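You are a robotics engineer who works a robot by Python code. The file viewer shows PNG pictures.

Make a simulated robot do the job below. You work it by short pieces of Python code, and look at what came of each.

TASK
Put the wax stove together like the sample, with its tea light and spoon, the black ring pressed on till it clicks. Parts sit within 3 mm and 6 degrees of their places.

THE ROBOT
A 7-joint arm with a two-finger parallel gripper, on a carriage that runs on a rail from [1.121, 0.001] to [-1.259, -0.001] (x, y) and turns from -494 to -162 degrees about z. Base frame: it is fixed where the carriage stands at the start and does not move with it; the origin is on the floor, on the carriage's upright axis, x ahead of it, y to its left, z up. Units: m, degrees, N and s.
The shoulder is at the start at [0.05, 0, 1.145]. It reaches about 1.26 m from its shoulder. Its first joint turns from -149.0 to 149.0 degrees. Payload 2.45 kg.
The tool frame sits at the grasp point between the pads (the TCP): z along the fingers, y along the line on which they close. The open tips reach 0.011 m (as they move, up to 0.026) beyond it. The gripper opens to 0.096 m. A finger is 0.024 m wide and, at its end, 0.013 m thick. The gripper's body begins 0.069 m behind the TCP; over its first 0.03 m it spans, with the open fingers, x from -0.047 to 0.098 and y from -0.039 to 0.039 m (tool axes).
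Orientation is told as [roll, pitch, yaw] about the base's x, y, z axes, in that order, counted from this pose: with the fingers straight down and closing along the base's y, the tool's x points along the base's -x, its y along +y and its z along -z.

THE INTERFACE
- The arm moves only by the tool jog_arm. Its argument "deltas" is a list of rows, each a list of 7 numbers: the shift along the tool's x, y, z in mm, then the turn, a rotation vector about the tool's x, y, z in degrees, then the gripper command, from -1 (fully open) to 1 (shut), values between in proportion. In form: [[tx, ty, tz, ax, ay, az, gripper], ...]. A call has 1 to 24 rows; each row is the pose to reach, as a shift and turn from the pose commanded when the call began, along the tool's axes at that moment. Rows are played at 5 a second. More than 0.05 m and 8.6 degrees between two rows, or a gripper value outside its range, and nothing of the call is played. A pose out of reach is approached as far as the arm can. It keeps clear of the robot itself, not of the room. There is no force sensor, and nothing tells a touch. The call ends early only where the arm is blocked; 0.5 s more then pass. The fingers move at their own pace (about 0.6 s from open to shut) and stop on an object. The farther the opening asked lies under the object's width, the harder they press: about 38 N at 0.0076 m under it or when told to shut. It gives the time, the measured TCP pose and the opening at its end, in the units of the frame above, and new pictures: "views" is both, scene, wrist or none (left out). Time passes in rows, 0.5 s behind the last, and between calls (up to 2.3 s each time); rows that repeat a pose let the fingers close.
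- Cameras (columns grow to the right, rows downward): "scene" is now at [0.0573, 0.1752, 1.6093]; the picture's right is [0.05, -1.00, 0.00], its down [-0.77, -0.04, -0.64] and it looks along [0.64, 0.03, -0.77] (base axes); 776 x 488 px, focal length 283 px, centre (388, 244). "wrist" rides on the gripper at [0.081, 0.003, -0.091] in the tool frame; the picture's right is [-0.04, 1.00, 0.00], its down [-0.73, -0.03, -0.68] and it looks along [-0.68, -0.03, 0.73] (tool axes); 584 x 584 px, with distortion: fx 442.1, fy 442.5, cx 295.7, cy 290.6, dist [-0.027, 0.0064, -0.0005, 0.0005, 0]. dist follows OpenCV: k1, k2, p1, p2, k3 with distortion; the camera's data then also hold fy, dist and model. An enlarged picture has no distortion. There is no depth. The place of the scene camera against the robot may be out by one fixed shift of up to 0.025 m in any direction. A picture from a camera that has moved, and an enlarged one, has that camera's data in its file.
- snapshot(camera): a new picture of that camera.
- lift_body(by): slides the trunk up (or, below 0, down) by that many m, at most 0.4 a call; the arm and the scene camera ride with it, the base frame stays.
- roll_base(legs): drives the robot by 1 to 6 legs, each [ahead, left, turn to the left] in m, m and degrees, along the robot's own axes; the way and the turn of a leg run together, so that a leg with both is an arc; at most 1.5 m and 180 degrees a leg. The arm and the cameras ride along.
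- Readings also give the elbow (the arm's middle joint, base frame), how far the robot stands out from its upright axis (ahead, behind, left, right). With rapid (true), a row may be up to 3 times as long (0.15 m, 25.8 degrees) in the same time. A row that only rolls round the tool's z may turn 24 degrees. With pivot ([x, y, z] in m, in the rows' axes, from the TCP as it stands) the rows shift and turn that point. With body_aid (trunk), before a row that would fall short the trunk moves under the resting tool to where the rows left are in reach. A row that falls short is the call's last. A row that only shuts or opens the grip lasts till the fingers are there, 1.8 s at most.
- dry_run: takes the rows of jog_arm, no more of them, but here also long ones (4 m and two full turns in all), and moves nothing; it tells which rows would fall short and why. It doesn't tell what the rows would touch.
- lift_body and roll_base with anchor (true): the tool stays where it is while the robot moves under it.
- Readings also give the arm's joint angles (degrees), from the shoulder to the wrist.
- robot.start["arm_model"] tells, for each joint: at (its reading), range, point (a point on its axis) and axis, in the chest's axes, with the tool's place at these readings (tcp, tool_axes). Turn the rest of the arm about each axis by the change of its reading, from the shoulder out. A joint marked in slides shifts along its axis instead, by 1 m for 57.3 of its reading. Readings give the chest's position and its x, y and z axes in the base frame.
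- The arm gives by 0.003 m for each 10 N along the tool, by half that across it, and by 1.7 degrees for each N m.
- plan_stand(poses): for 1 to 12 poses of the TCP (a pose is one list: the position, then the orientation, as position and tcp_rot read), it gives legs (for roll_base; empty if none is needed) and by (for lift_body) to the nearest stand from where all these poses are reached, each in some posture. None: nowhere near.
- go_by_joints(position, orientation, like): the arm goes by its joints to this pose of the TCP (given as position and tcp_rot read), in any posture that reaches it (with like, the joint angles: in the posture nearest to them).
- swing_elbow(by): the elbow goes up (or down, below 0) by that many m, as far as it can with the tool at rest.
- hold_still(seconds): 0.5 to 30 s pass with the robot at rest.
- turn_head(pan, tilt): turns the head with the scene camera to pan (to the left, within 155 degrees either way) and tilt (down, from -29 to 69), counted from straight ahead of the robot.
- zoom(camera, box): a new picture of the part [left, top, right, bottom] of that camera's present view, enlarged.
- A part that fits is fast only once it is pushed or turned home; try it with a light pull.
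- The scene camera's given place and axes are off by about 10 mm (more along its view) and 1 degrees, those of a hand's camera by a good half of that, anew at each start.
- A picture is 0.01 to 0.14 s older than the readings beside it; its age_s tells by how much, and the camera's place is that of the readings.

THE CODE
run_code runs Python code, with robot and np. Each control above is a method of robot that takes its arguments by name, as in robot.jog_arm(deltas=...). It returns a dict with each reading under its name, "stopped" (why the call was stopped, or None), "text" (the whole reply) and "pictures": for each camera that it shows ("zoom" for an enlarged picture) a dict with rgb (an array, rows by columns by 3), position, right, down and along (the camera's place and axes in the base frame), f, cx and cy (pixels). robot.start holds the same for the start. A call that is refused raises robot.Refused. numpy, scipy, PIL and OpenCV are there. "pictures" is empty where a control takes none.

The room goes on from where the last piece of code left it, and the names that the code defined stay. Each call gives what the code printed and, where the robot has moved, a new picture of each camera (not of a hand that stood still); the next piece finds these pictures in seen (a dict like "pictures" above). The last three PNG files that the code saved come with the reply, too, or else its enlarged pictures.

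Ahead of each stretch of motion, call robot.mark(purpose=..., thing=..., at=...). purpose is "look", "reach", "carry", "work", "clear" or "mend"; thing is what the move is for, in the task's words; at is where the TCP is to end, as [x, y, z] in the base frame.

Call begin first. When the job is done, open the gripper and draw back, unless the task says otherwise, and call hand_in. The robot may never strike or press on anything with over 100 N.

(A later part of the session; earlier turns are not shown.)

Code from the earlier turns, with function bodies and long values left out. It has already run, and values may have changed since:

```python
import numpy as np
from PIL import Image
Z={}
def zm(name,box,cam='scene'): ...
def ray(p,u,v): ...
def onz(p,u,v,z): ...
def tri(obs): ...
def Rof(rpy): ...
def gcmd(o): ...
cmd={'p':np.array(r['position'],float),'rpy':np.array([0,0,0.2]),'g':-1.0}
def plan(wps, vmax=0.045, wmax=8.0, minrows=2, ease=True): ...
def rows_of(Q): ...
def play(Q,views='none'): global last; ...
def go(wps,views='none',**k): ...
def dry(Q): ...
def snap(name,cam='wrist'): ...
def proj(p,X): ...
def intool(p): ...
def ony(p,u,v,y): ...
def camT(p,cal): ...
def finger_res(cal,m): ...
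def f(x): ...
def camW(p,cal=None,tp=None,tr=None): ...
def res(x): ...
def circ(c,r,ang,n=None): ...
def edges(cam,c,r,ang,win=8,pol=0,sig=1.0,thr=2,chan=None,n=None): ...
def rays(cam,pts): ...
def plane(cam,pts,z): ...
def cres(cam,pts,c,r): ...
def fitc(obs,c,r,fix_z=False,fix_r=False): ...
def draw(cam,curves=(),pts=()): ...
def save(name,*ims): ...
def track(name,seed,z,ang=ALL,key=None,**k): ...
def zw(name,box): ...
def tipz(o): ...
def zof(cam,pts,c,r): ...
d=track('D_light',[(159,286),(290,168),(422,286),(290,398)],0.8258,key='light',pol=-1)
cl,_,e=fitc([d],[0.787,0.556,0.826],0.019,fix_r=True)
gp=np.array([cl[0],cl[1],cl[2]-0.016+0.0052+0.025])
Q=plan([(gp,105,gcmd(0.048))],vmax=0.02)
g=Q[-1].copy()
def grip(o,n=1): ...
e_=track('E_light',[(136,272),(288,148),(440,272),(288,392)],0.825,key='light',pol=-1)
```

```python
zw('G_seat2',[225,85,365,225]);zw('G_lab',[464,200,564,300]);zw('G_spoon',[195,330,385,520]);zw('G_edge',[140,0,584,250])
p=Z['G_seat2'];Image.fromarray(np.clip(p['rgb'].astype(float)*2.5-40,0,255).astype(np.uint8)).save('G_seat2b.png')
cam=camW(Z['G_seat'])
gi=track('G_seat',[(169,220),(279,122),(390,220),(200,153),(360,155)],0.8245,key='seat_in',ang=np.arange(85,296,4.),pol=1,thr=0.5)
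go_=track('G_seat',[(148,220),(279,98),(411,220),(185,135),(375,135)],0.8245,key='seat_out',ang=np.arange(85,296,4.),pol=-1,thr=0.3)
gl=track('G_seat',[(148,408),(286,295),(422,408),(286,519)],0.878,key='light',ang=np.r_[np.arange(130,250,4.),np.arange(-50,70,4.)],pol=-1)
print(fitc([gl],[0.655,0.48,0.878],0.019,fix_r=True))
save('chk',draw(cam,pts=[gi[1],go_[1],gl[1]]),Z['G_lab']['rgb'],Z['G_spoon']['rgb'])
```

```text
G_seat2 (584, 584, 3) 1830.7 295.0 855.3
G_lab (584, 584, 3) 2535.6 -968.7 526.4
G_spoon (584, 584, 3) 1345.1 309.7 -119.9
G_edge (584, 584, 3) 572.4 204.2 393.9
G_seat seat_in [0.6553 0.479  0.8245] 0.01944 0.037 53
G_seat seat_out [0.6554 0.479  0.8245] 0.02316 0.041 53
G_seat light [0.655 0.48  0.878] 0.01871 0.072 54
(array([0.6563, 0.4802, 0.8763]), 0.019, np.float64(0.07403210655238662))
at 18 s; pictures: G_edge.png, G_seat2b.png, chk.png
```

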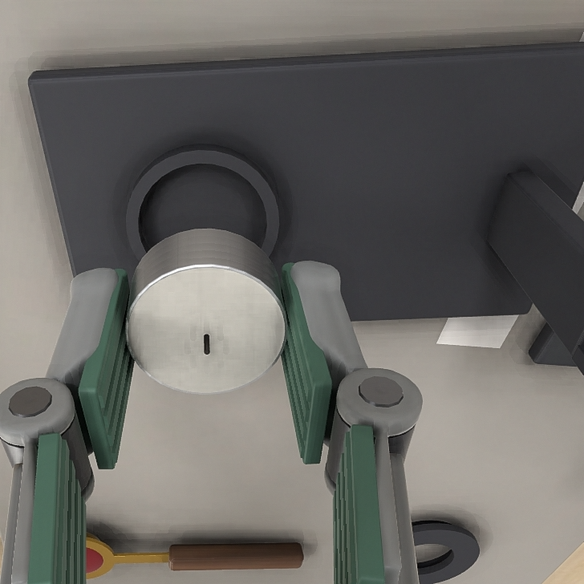

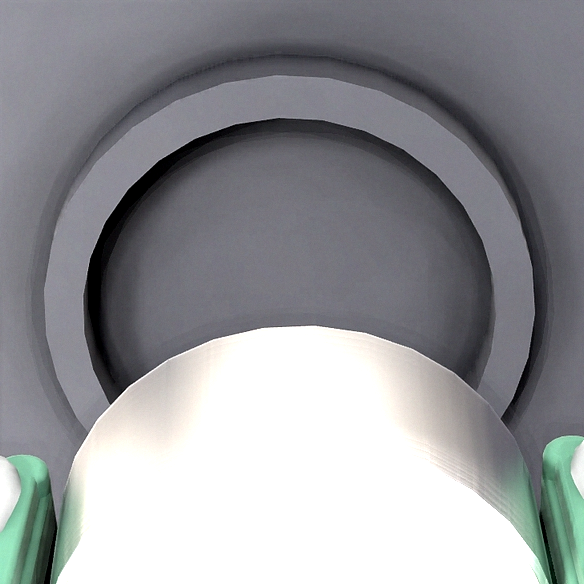

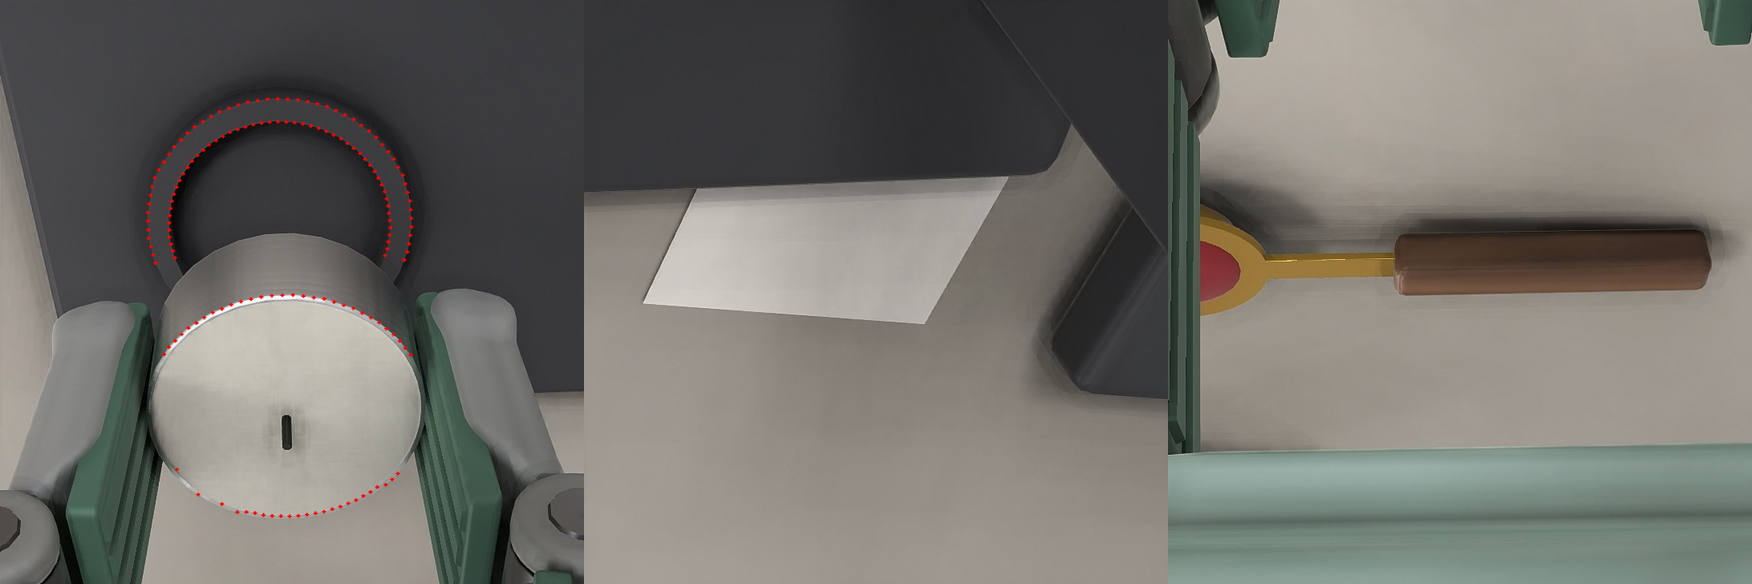

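```python
print(plane(camW(Z['G_lab']),[(59,303),(341,324)],0.8100))
print(tri([(camW(Z['G_lab']),59,303),(camW(Z['C_lab']),1065-584,41)]))
r=go([([0.6553,0.4790,0.858],10.6,None)],vmax=0.02)
zw('H_seat',[200,115,400,315]);zw('H_lab',[484,250,584,350])
p=Z['H_seat'];Image.fromarray(np.clip(p['rgb'].astype(float)*2.5-40,0,255).astype(np.uint8)).save('H_seatb.png')
```

```text
[[0.6974 0.5769 0.81  ]
 [0.696  0.6025 0.81  ]]
(array([0.6983, 0.5788, 0.8087]), [np.float64(0.0010224330000639578), np.float64(0.0010224330000641725)])
n 4 cmd [0.6553 0.479  0.858 ] [ 0.   0.  10.6] | got [0.6555, 0.4794, 0.858] [0.1, 0.0, 10.3] open 0.0379 stopped None J [-61.4, 82.7, 1.1, 3.9, 0.1, -82.6, 51.1] chest [0.3487, 0.0006, 1.1455]
H_seat (584, 584, 3) 1284.6 279.5 512.6
H_lab (584, 584, 3) 2529.3 -1082.0 236.9
at 19 s; pictures: scene, wrist, H_seat.png, H_lab.png, H_seatb.png
```

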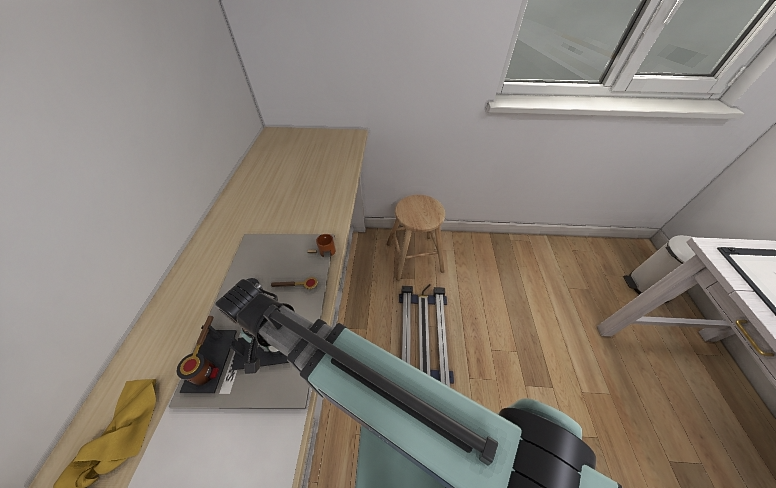

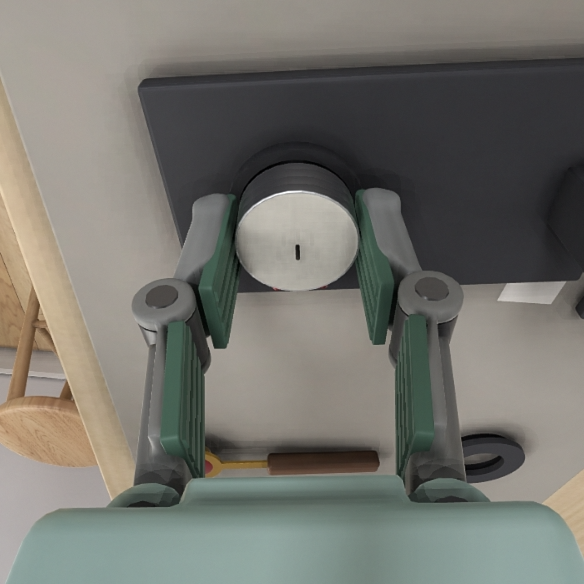

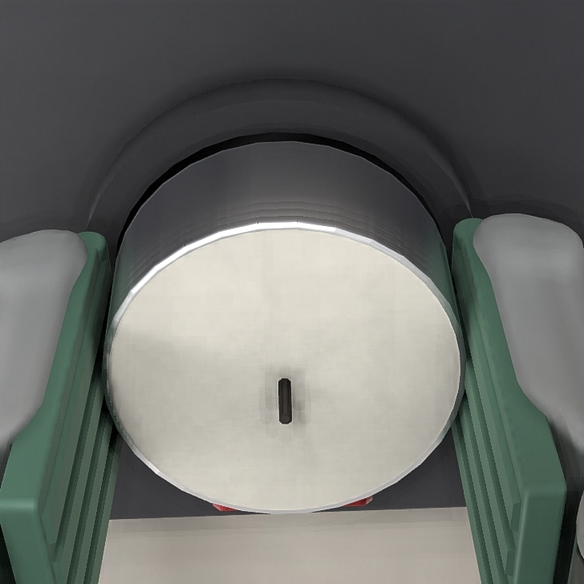

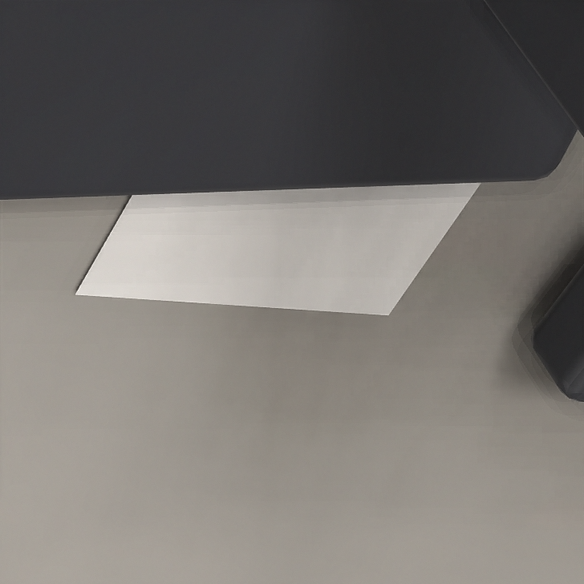

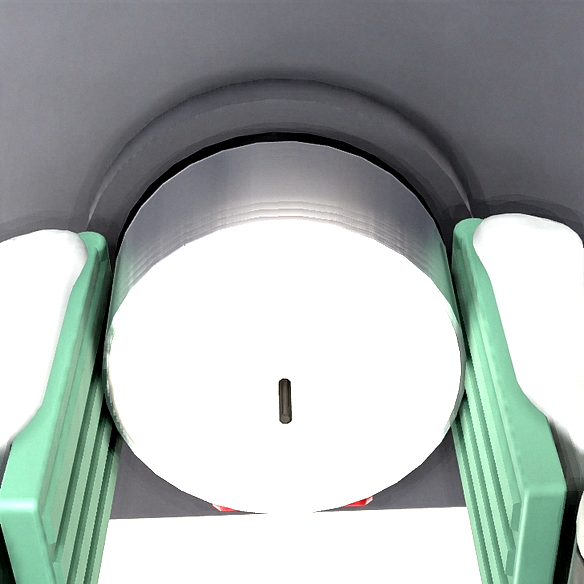

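```python
cH=camW(Z['H_seat'])
print(tri([(camW(Z['G_lab']),59,303),(camW(Z['H_lab']),75,294)]),tri([(camW(Z['G_lab']),341,324),(camW(Z['H_lab']),388,315)]))
hi=edges(cH,[0.6553,0.479,0.8245],0.01944,np.arange(125,250,3.),win=5,pol=1,thr=0.5,sig=0.7)
print(fitc([(cH,hi),gi],[0.6553,0.479,0.8245],0.0195))
print(fitc([(cH,hi)],[0.6553,0.479,0.8245],0.01944,fix_z=True,fix_r=True))
hb=edges(cH,[0.6553,0.479,0.8281],0.019,np.arange(125,255,3.),win=4,pol=-1,thr=0.5,sig=0.7)
print('light bottom',fitc([(cH,hb)],[0.6553,0.479,0.8281],0.019,fix_z=True,fix_r=True))
hl=track('H_seat',[(105,369),(285,222),(465,369),(285,514)],0.844,key='light',ang=np.r_[np.arange(130,250,4.),np.arange(-30,50,4.)],pol=-1)
print(fitc([hl],[0.655,0.48,0.844],0.019,fix_r=True))
save('chk',draw(cH,pts=[hi,hb,hl[1]]),draw(cH,curves=[circ([0.6553,0.479,0.8245],0.0232,np.arange(100,280,3.)),circ([0.6553,0.479,0.8185],0.0232,np.arange(100,280,3.))]))
```

```text
(array([0.6963, 0.5754, 0.812 ]), [np.float64(0.00037434864400043055), np.float64(0.00037434864400025036)]) (array([0.6955, 0.6013, 0.8112]), [np.float64(0.0004244246837331938), np.float64(0.0004244246837334777)])
(array([0.6556, 0.479 , 0.8238]), np.float64(0.019509000328003876), np.float64(0.05071423814919859))
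(array([0.6553, 0.4793, 0.8245]), 0.01944, np.float64(0.1614327129442813))
light bottom (array([0.655 , 0.4788, 0.8281]), 0.019, np.float64(0.03144365817712817))
H_seat light [0.6551 0.479  0.844 ] 0.01897 0.052 48
(array([0.6552, 0.479 , 0.8438]), 0.019, np.float64(0.05252072890158874))
at 19 s; pictures: chk.png
```

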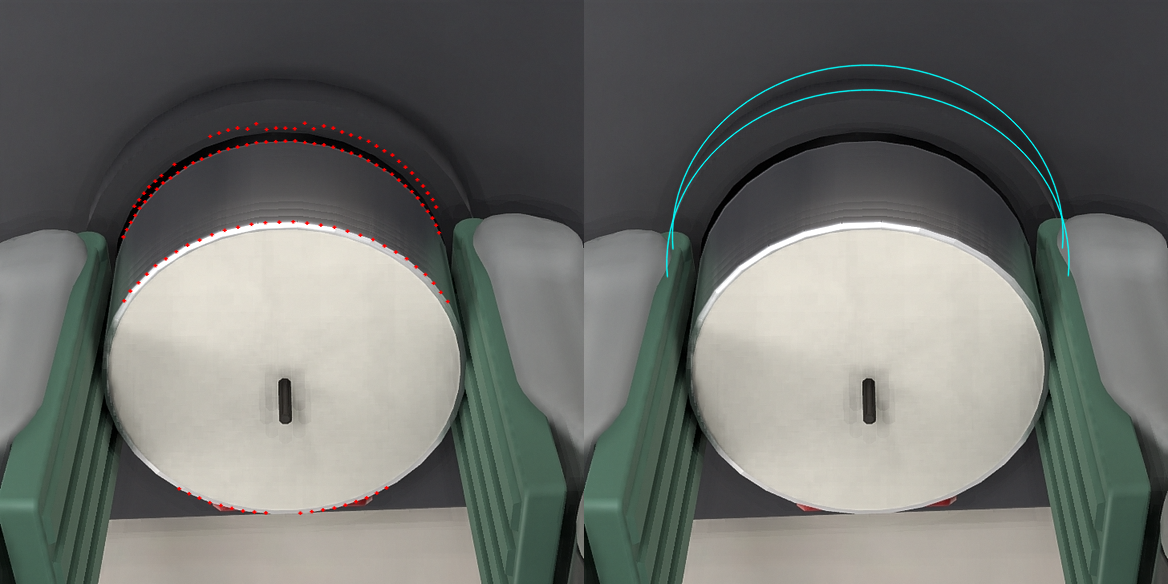

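```python
h=track('H_seat',[(120,243),(160,178),(215,144),(275,132),(350,146),(410,190),(442,240)],0.8245,key='seat_in',ang=np.arange(128,250,3.),pol=1,thr=0.5,sig=0.7)
hi=h[1]
print(fitc([(cH,hi),gi],[0.6553,0.479,0.8245],0.0195))
print(fitc([(cH,hi)],[0.6553,0.479,0.8245],0.01944,fix_z=True,fix_r=True))
print(fitc([gi],[0.6553,0.479,0.8245],0.0195,fix_r=True),fitc([gi],[0.6553,0.479,0.8245],0.0196,fix_r=True),fitc([gi],[0.6553,0.479,0.8245],0.0194,fix_r=True))
zw('H_seat2',[225,130,375,200])
p=Z['H_seat2'];
save('chk',draw(cH,pts=[hi]),np.clip(p['rgb'].astype(float)*4-90,0,255).astype(np.uint8))
```

```text
H_seat seat_in [0.6563 0.4788 0.8245] 0.0195 0.026 41
(array([0.6512, 0.4783, 0.8327]), np.float64(0.018437073737661003), np.float64(0.06462091760354484))
(array([0.6563, 0.4788, 0.8245]), 0.01944, np.float64(0.019744597111286122))
(array([0.6556, 0.479 , 0.824 ]), 0.0195, np.float64(0.03661421790809166)) (array([0.656 , 0.479 , 0.8232]), 0.0196, np.float64(0.03679464925858758)) (array([0.6552, 0.4789, 0.8248]), 0.0194, np.float64(0.03643369184490319))
H_seat2 (584, 584, 3) 1714.8 275.2 780.0
at 19 s; pictures: H_seat2.png, chk.png
```

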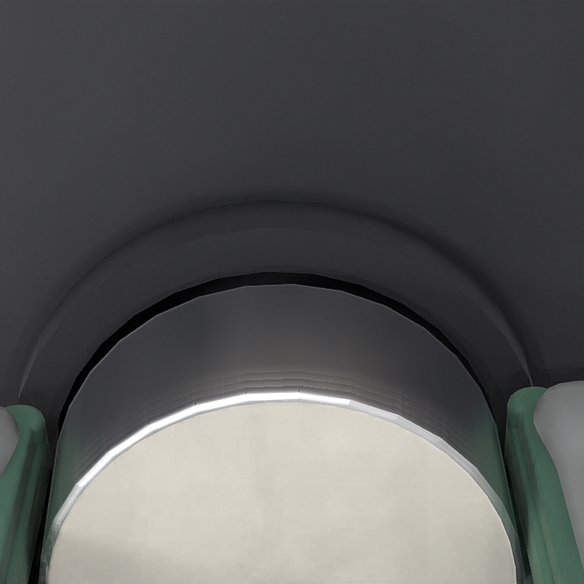

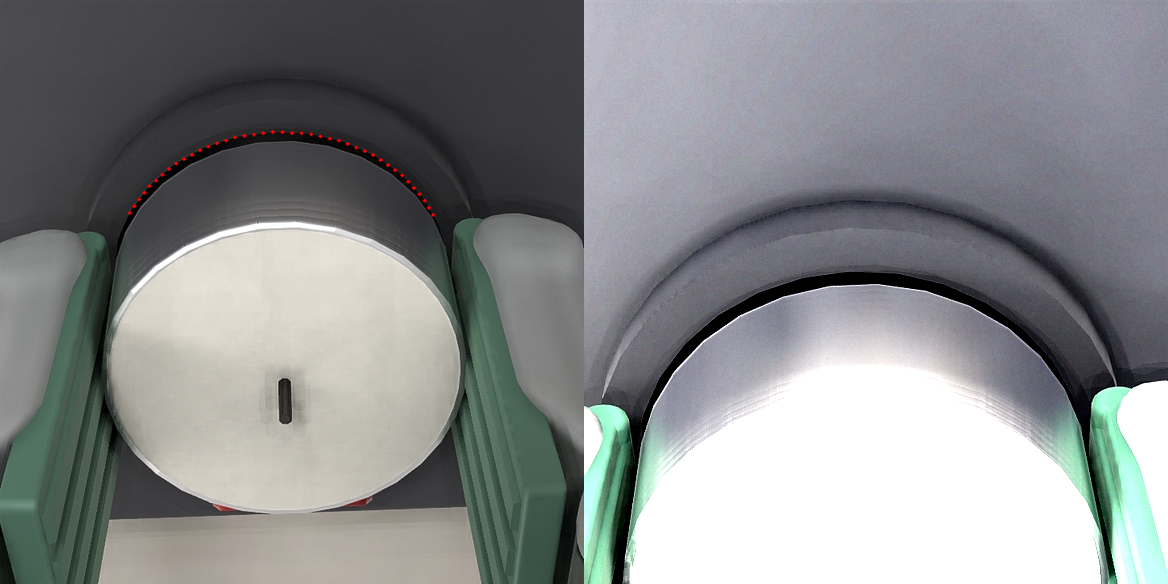

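```python
c2=camW(Z['H_seat2']);cs=np.array([0.6563,0.4788,0.8245])
print(np.linalg.norm(plane(c2,[(275,228)],0.8245)[0,:2]-cs[:2]))
ro=np.linalg.norm(plane(c2,[(275,228)],0.8245)[0,:2]-cs[:2])
print('seat foot z',zof(c2,[(275,201)],cs,ro))
r=go([([0.6564,0.4789,0.8565],10.6,None),([0.6564,0.4789,0.8492],10.6,None)],vmax=0.004,ease=False)
zw('I_seat',[200,115,400,315]);zw('I_seat2',[225,130,375,200])
save('chk',np.clip(Z['I_seat2']['rgb'].astype(float)*4-90,0,255).astype(np.uint8),Z['I_seat']['rgb'])
```

```text
0.023109570993340867
seat foot z 0.8196808152811703
n 3 cmd [0.6564 0.4789 0.8492] [ 0.   0.  10.6] | got [0.6568, 0.479, 0.8549] [0.1, 0.0, 10.3] open 0.0379 stopped None J [-61.3, 82.1, 1.2, 3.9, 0.0, -82.1, 51.0] chest [0.3484, 0.0002, 1.1457]
I_seat (584, 584, 3) 1284.6 279.5 512.6
I_seat2 (584, 584, 3) 1714.8 275.2 780.0
at 20 s; pictures: scene, wrist, I_seat.png, I_seat2.png, chk.png
```

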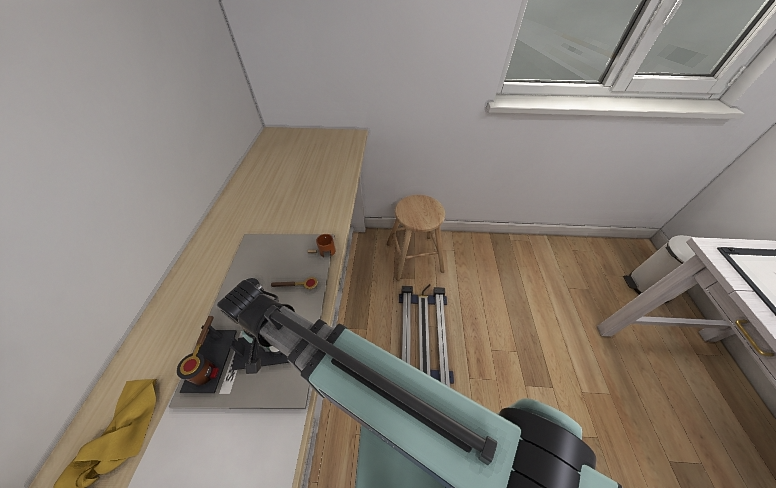

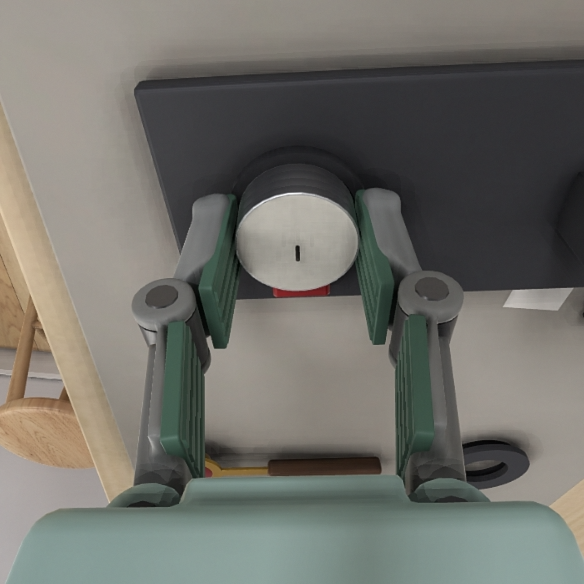

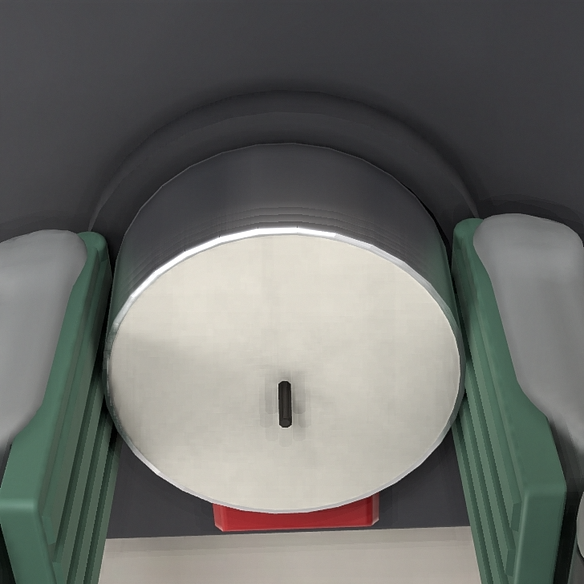

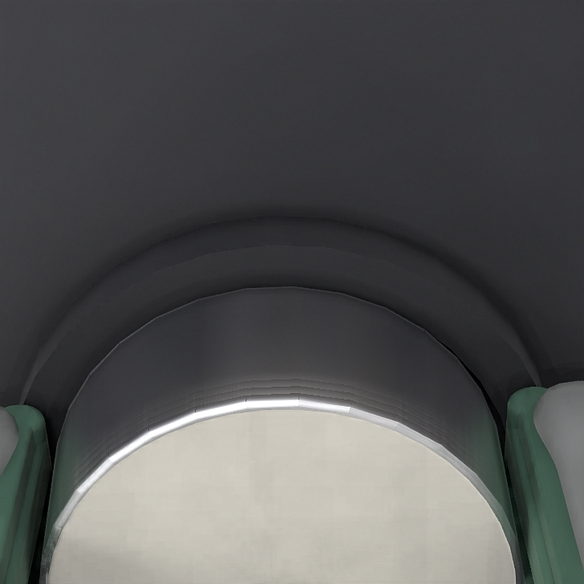

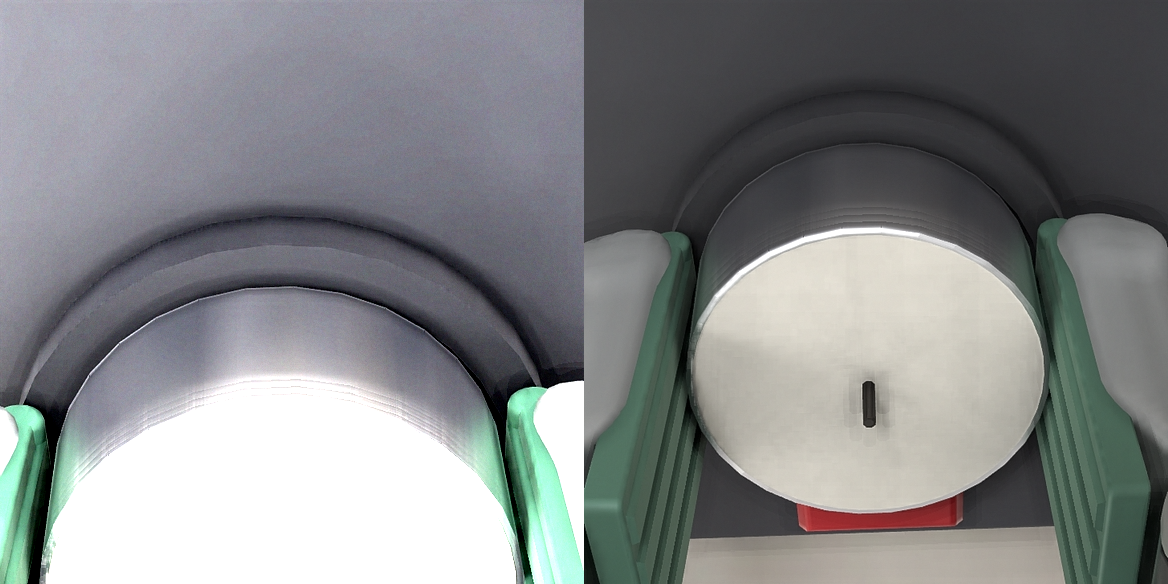

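```python
p=Z['I_seat2'];cI=camW(p,tp=np.array([0.6564,0.4789,0.8549]))
zz=0.8249
so=edges(cI,[0.6568,0.4789,zz],0.02315,np.arange(135,246,2.),win=9,pol=0,thr=0.2,sig=1.2)
print(fitc([(cI,so)],[0.6568,0.4789,zz],0.02315,fix_z=True,fix_r=True),fitc([(cI,so)],[0.6568,0.4789,zz],0.02315,fix_z=True))
lb=edges(cI,[0.6562,0.4788,zz],0.019,np.arange(125,255,2.),win=8,pol=-1,thr=0.3,sig=0.8)
print(fitc([(cI,lb)],[0.6562,0.4788,zz],0.019,fix_z=True,fix_r=True))
zw('I_l',[225,150,285,210]);zw('I_r',[315,145,375,205])
def bright(n,g=4,o=90): return np.clip(Z[n]['rgb'].astype(float)*g-o,0,255).astype(np.uint8)
q=dict(cI);q['rgb']=bright('I_seat2')
save('chk',draw(q,pts=[so,lb]),bright('I_l',4,60),bright('I_r',4,60))
```

```text
(array([0.657 , 0.4791, 0.8249]), 0.02315, np.float64(0.042764582271211105)) (array([0.6577, 0.4792, 0.8249]), np.float64(0.023807412425003647), np.float64(0.0439275475822825))
(array([0.6563, 0.4788, 0.8249]), 0.019, np.float64(0.05086262162919131))
I_l (584, 584, 3) 4283.4 687.5 1364.8
I_r (584, 584, 3) 4283.4 -186.8 1413.3
at 20 s; pictures: I_l.png, I_r.png, chk.png
```

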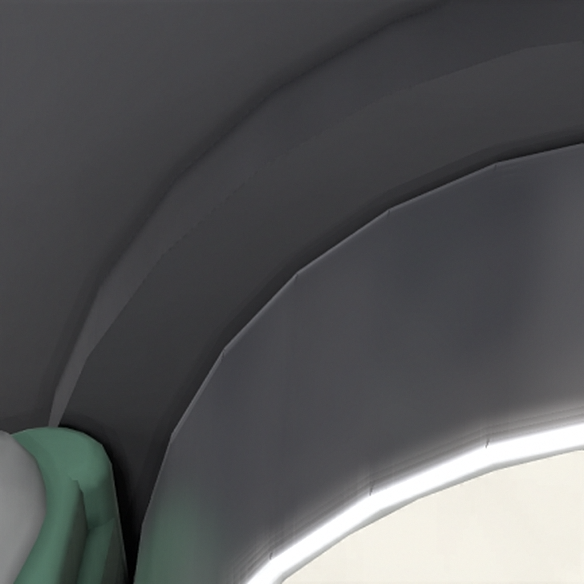

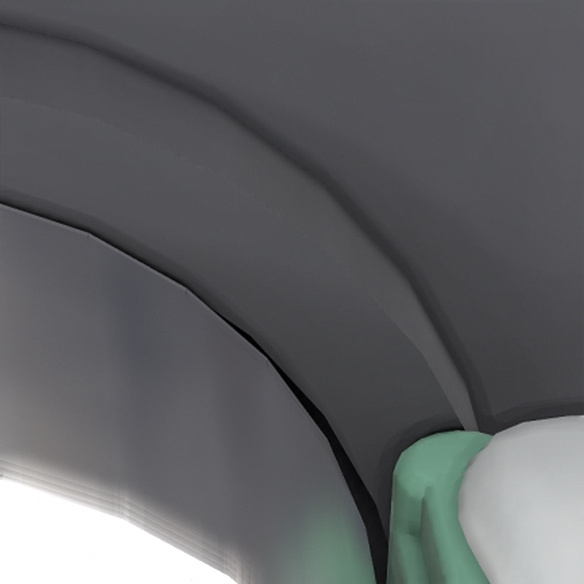

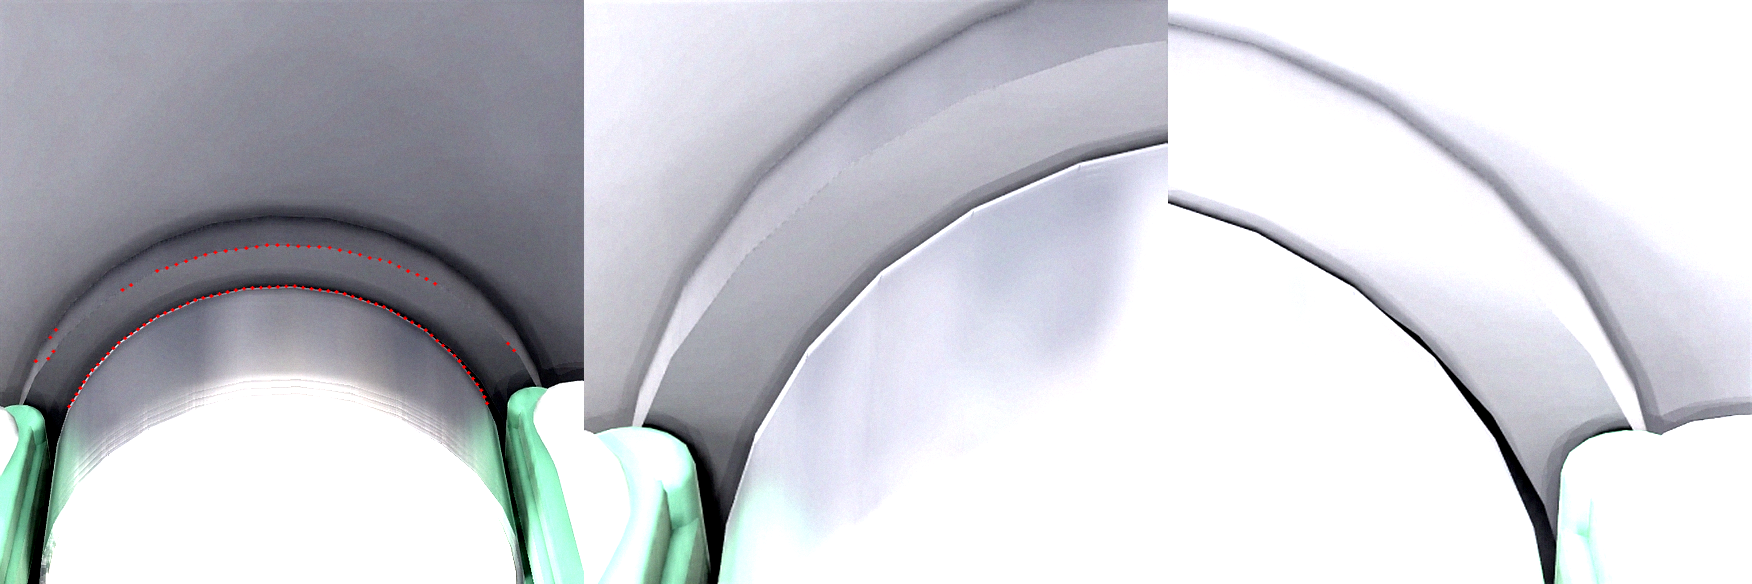

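```python
robot.mark(purpose='carry',thing='tea light',at=[0.6573,0.4794,0.850])
def row(p,yaw=None,g=None): return np.r_[p,cmd['rpy'] if yaw is None else ([0,0,yaw] if np.isscalar(yaw) else yaw),cmd['g'] if g is None else g]
r=play([row([0.6568,0.4791,0.8556]),row([0.6573,0.4794,0.8556]),row([0.6573,0.4794,0.853]),row([0.6573,0.4794,0.8502])])
zw('J_seat',[200,115,400,315]);zw('J_seat2',[225,130,375,200])
save('chk',bright('J_seat2'),Z['J_seat']['rgb'])
```

```text
n 4 cmd [0.6573 0.4794 0.8502] [ 0.   0.  10.6] | got [0.6589, 0.4794, 0.8533] [0.1, 0.0, 10.3] open 0.0379 stopped None J [-61.2, 82.1, 1.2, 3.9, 0.1, -82.1, 50.9] chest [0.3485, 0.0004, 1.1456]
J_seat (584, 584, 3) 1284.6 279.5 512.6
J_seat2 (584, 584, 3) 1714.8 275.2 780.0
at 21 s; pictures: scene, wrist, J_seat.png, J_seat2.png, chk.png
```

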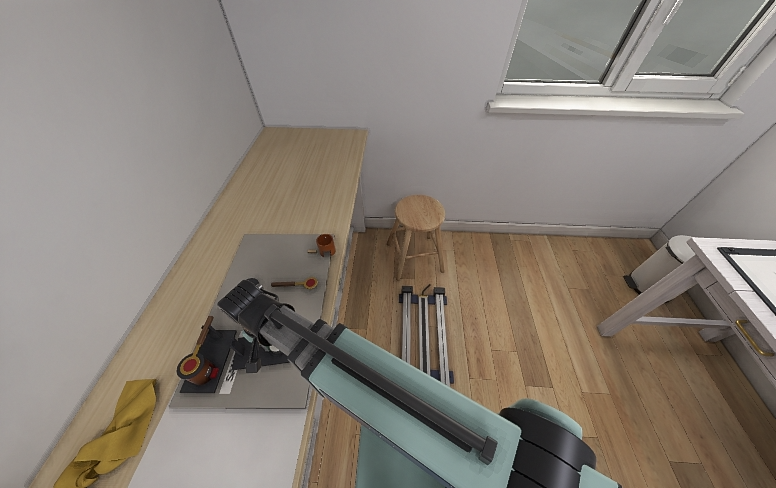

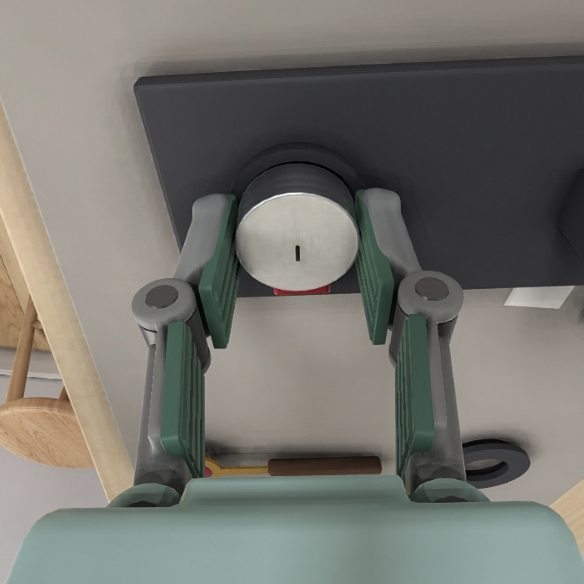

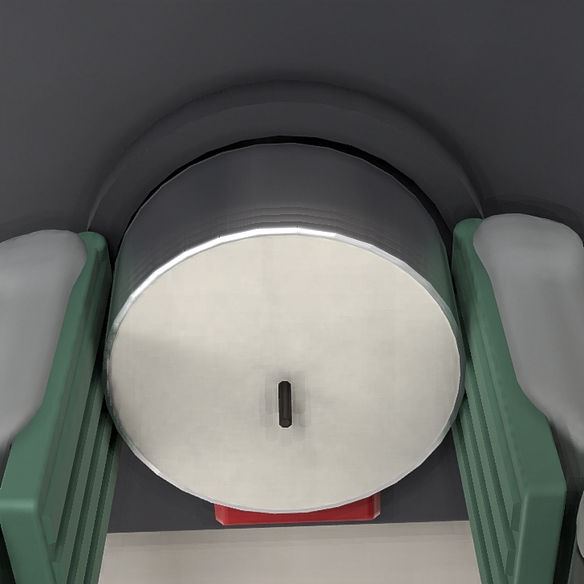

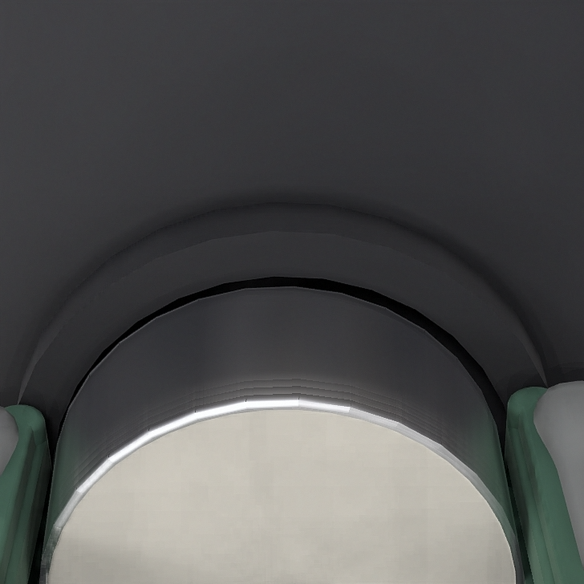

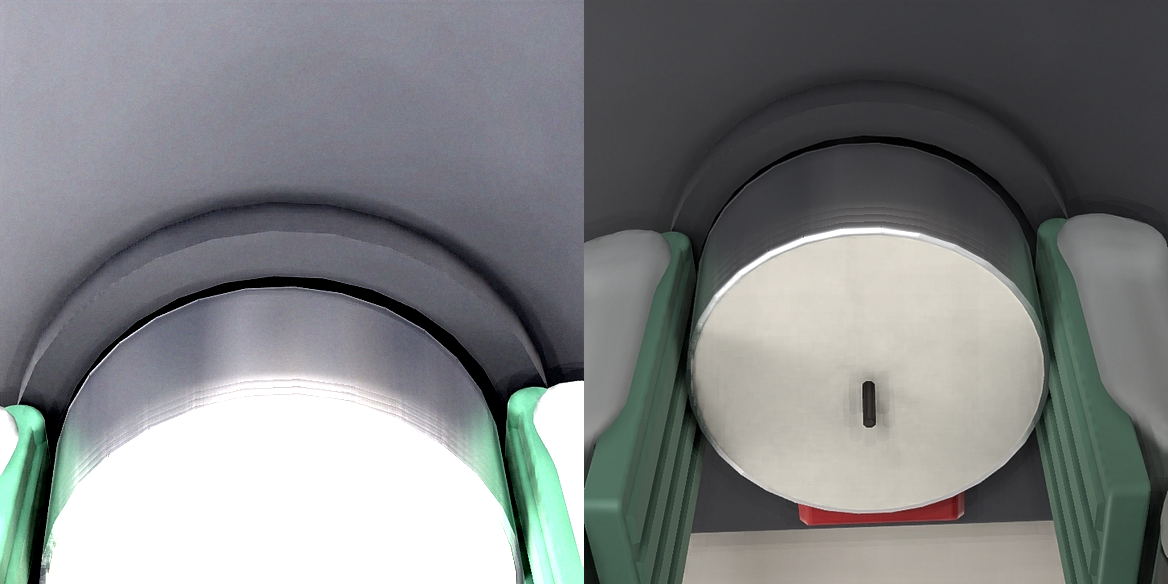

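```python
cJ=camW(Z['J_seat2'],tp=np.array([0.6573,0.4794,0.8545]))
zz=0.8245
P=plane(cJ,[(280,277),(395,301),(480,375),(170,303),(100,365)],zz)
c0,_,_=fitc([(cJ,[(280,277),(395,301),(480,375),(170,303),(100,365)])],[0.657,0.479,zz],0.0195,fix_z=True,fix_r=True)
si=edges(cJ,c0,0.0195,np.arange(135,255,2.),win=4,pol=1,thr=0.5,sig=0.7)
cs,_,e=fitc([(cJ,si)],c0,0.0195,fix_z=True,fix_r=True);print('seat',cs,e)
lb=edges(cJ,[0.6572,0.4793,zz],0.019,np.arange(125,255,2.),win=6,pol=-1,thr=0.3,sig=0.8)
cl,_,e=fitc([(cJ,lb)],[0.6572,0.4793,zz],0.019,fix_z=True,fix_r=True);print('light',cl,e,(cs-cl)*1000)
q=dict(cJ);q['rgb']=bright('J_seat2');save('chk',draw(q,pts=[si,lb]))
```

```text
seat [0.6569 0.4797 0.8245] 0.04278069965338825
light [0.6572 0.4793 0.8245] 0.05206807219094653 [-0.3269  0.3965  0.    ]
at 21 s; pictures: chk.png
```

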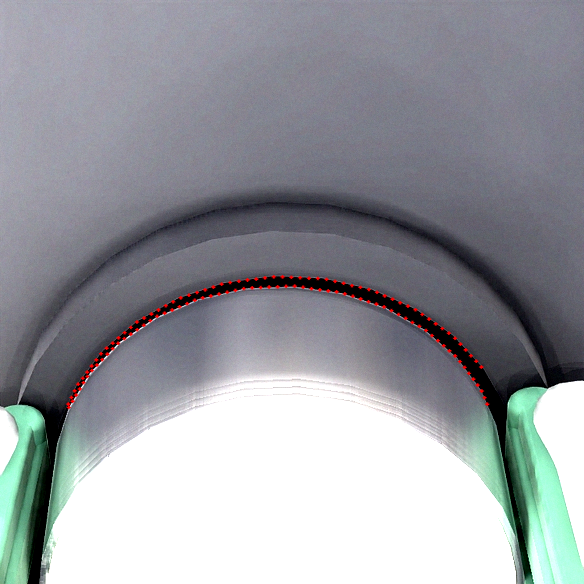

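```python
r=play([row([0.6570,0.4797,0.8535]),row([0.6568,0.4800,0.8535]),row([0.6568,0.4800,0.8520]),row([0.6568,0.4800,0.8502])])
zw('K_seat',[200,115,400,315]);zw('K_seat2',[225,130,375,200])
save('chk',bright('K_seat2'),Z['K_seat']['rgb'])
```

```text
n 4 cmd [0.6568 0.48   0.8502] [ 0.   0.  10.6] | got [0.656, 0.4801, 0.8527] [0.1, 0.0, 10.4] open 0.0379 stopped None J [-61.4, 82.1, 1.2, 3.9, 0.0, -82.1, 51.0] chest [0.3485, 0.0003, 1.1456]
K_seat (584, 584, 3) 1284.6 279.5 512.6
K_seat2 (584, 584, 3) 1714.8 275.2 780.0
at 22 s; pictures: scene, wrist, K_seat.png, K_seat2.png, chk.png
```

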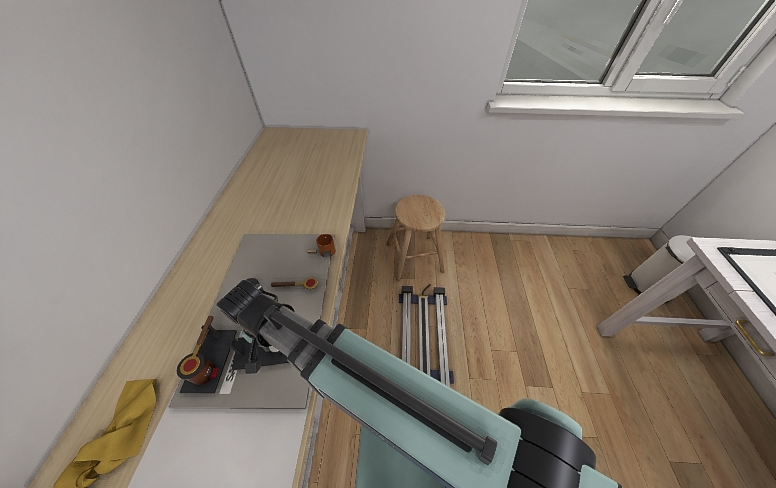

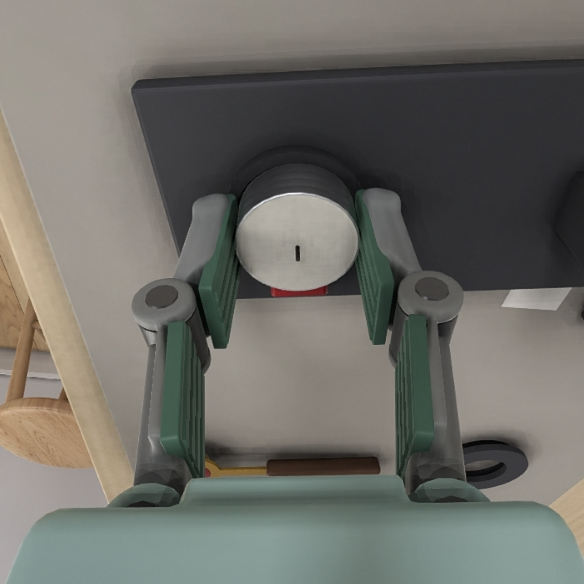

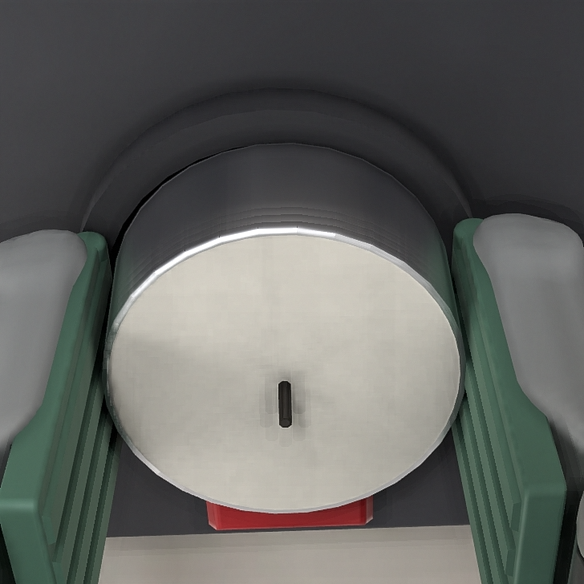

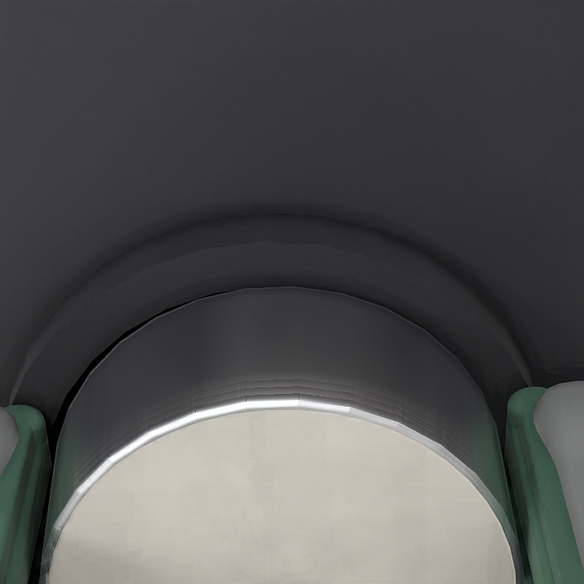

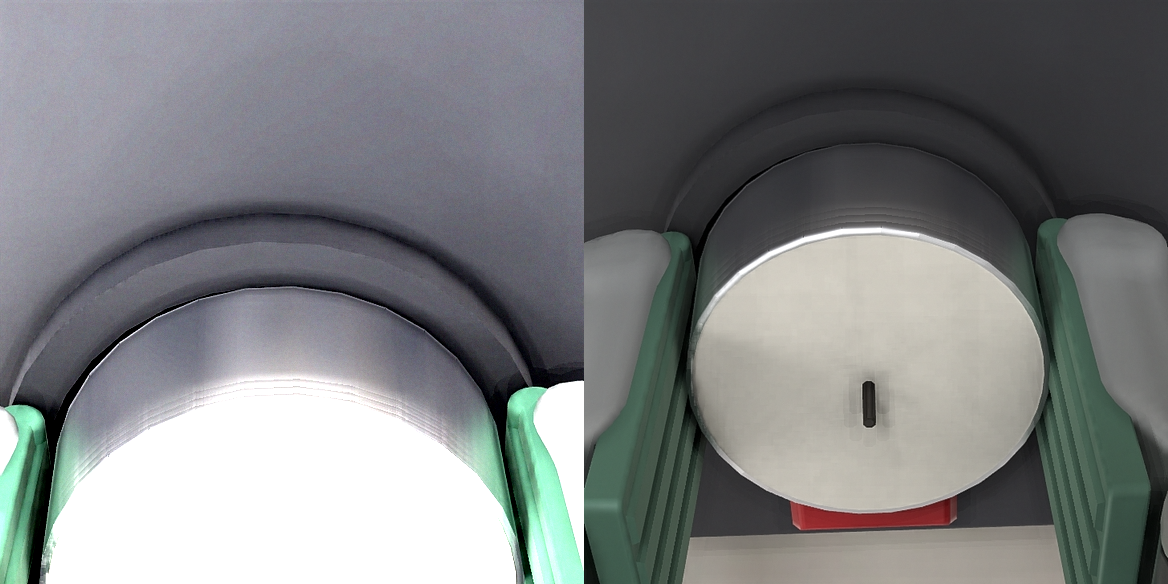

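```python
def rel(name,seeds):
    c_=camW(Z[name],tp=np.array([*Z[name]['tp'][:2],0.8545]));zz=0.8245
    c0,_,_=fitc([(c_,seeds)],[0.657,0.479,zz],0.02315,fix_z=True,fix_r=True)
    so=edges(c_,c0,0.02315,np.r_[np.arange(118,138,1.),np.arange(160,215,2.),np.arange(240,262,1.)],win=3,pol=1,thr=0.2,sig=1.0)
    cs,_,e=fitc([(c_,so)],c0,0.02315,fix_z=True,fix_r=True)
    lb=edges(c_,[*(Z[name]['tp'][:2]-0.0001),zz],0.019,np.arange(125,255,2.),win=6,pol=-1,thr=0.3,sig=0.8)
    cl,_,e2=fitc([(c_,lb)],c0,0.019,fix_z=True,fix_r=True);print(name,'seat',cs,'light',cl,(cs-cl)*1000,e,e2)
    q=dict(c_);q['rgb']=bright(name);return draw(q,pts=[so,lb])
save('chk',rel('I_seat2',[(35,371),(280,244),(515,352)]),rel('J_seat2',[(36,362),(280,231),(522,345)]),rel('K_seat2',[(28,368),(272,241),(508,352)]))
```

```text
I_seat2 seat [0.6568 0.4791 0.8245] light [0.6563 0.4788 0.8245] [0.5181 0.3624 0.    ] 0.038866646894637064 0.05396949423586844
J_seat2 seat [0.6566 0.4796 0.8245] light [0.6572 0.4793 0.8245] [-0.6064  0.3559  0.    ] 0.03725510833114953 0.05206596367635791
K_seat2 seat [0.6571 0.4794 0.8245] light [0.6567 0.4799 0.8245] [ 0.3776 -0.4411  0.    ] 0.03158303232706286 0.05523845482193965
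at 22 s; pictures: chk.png
```

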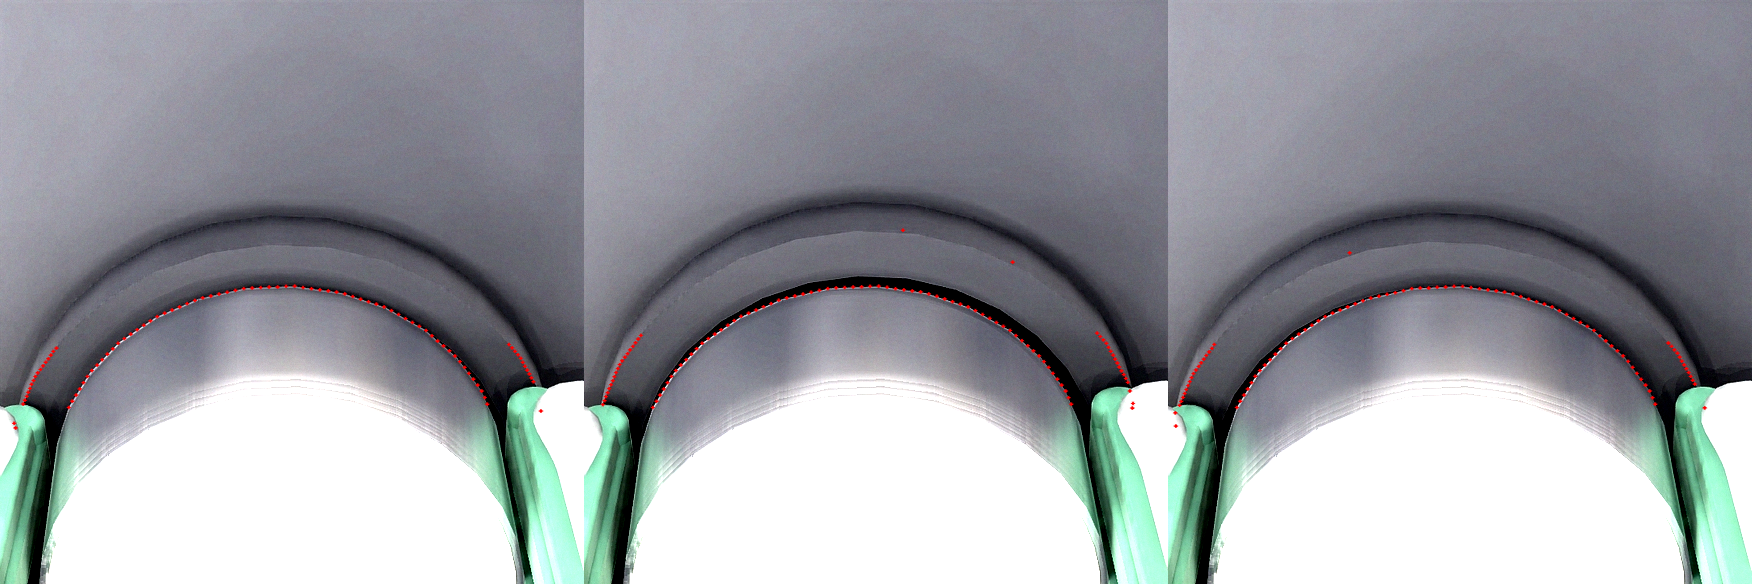

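```python
r=play([row([0.6569,0.4798,0.8545]),row([0.65702,0.47955,0.8545]),row([0.65702,0.47955,0.8525]),row([0.65702,0.47955,0.8500])])
zw('L_seat',[200,115,400,315]);zw('L_seat2',[225,130,375,200])
save('chk',bright('L_seat2'),Z['L_seat']['rgb'])
```

```text
n 4 cmd [0.657  0.4795 0.85  ] [ 0.   0.  10.6] | got [0.6566, 0.4785, 0.8527] [0.1, 0.0, 10.3] open 0.0379 stopped None J [-61.3, 82.1, 1.2, 3.9, 0.0, -82.1, 50.9] chest [0.3485, 0.0003, 1.1457]
L_seat (584, 584, 3) 1284.6 279.5 512.6
L_seat2 (584, 584, 3) 1714.8 275.2 780.0
at 23 s; pictures: scene, wrist, L_seat.png, L_seat2.png, chk.png
```

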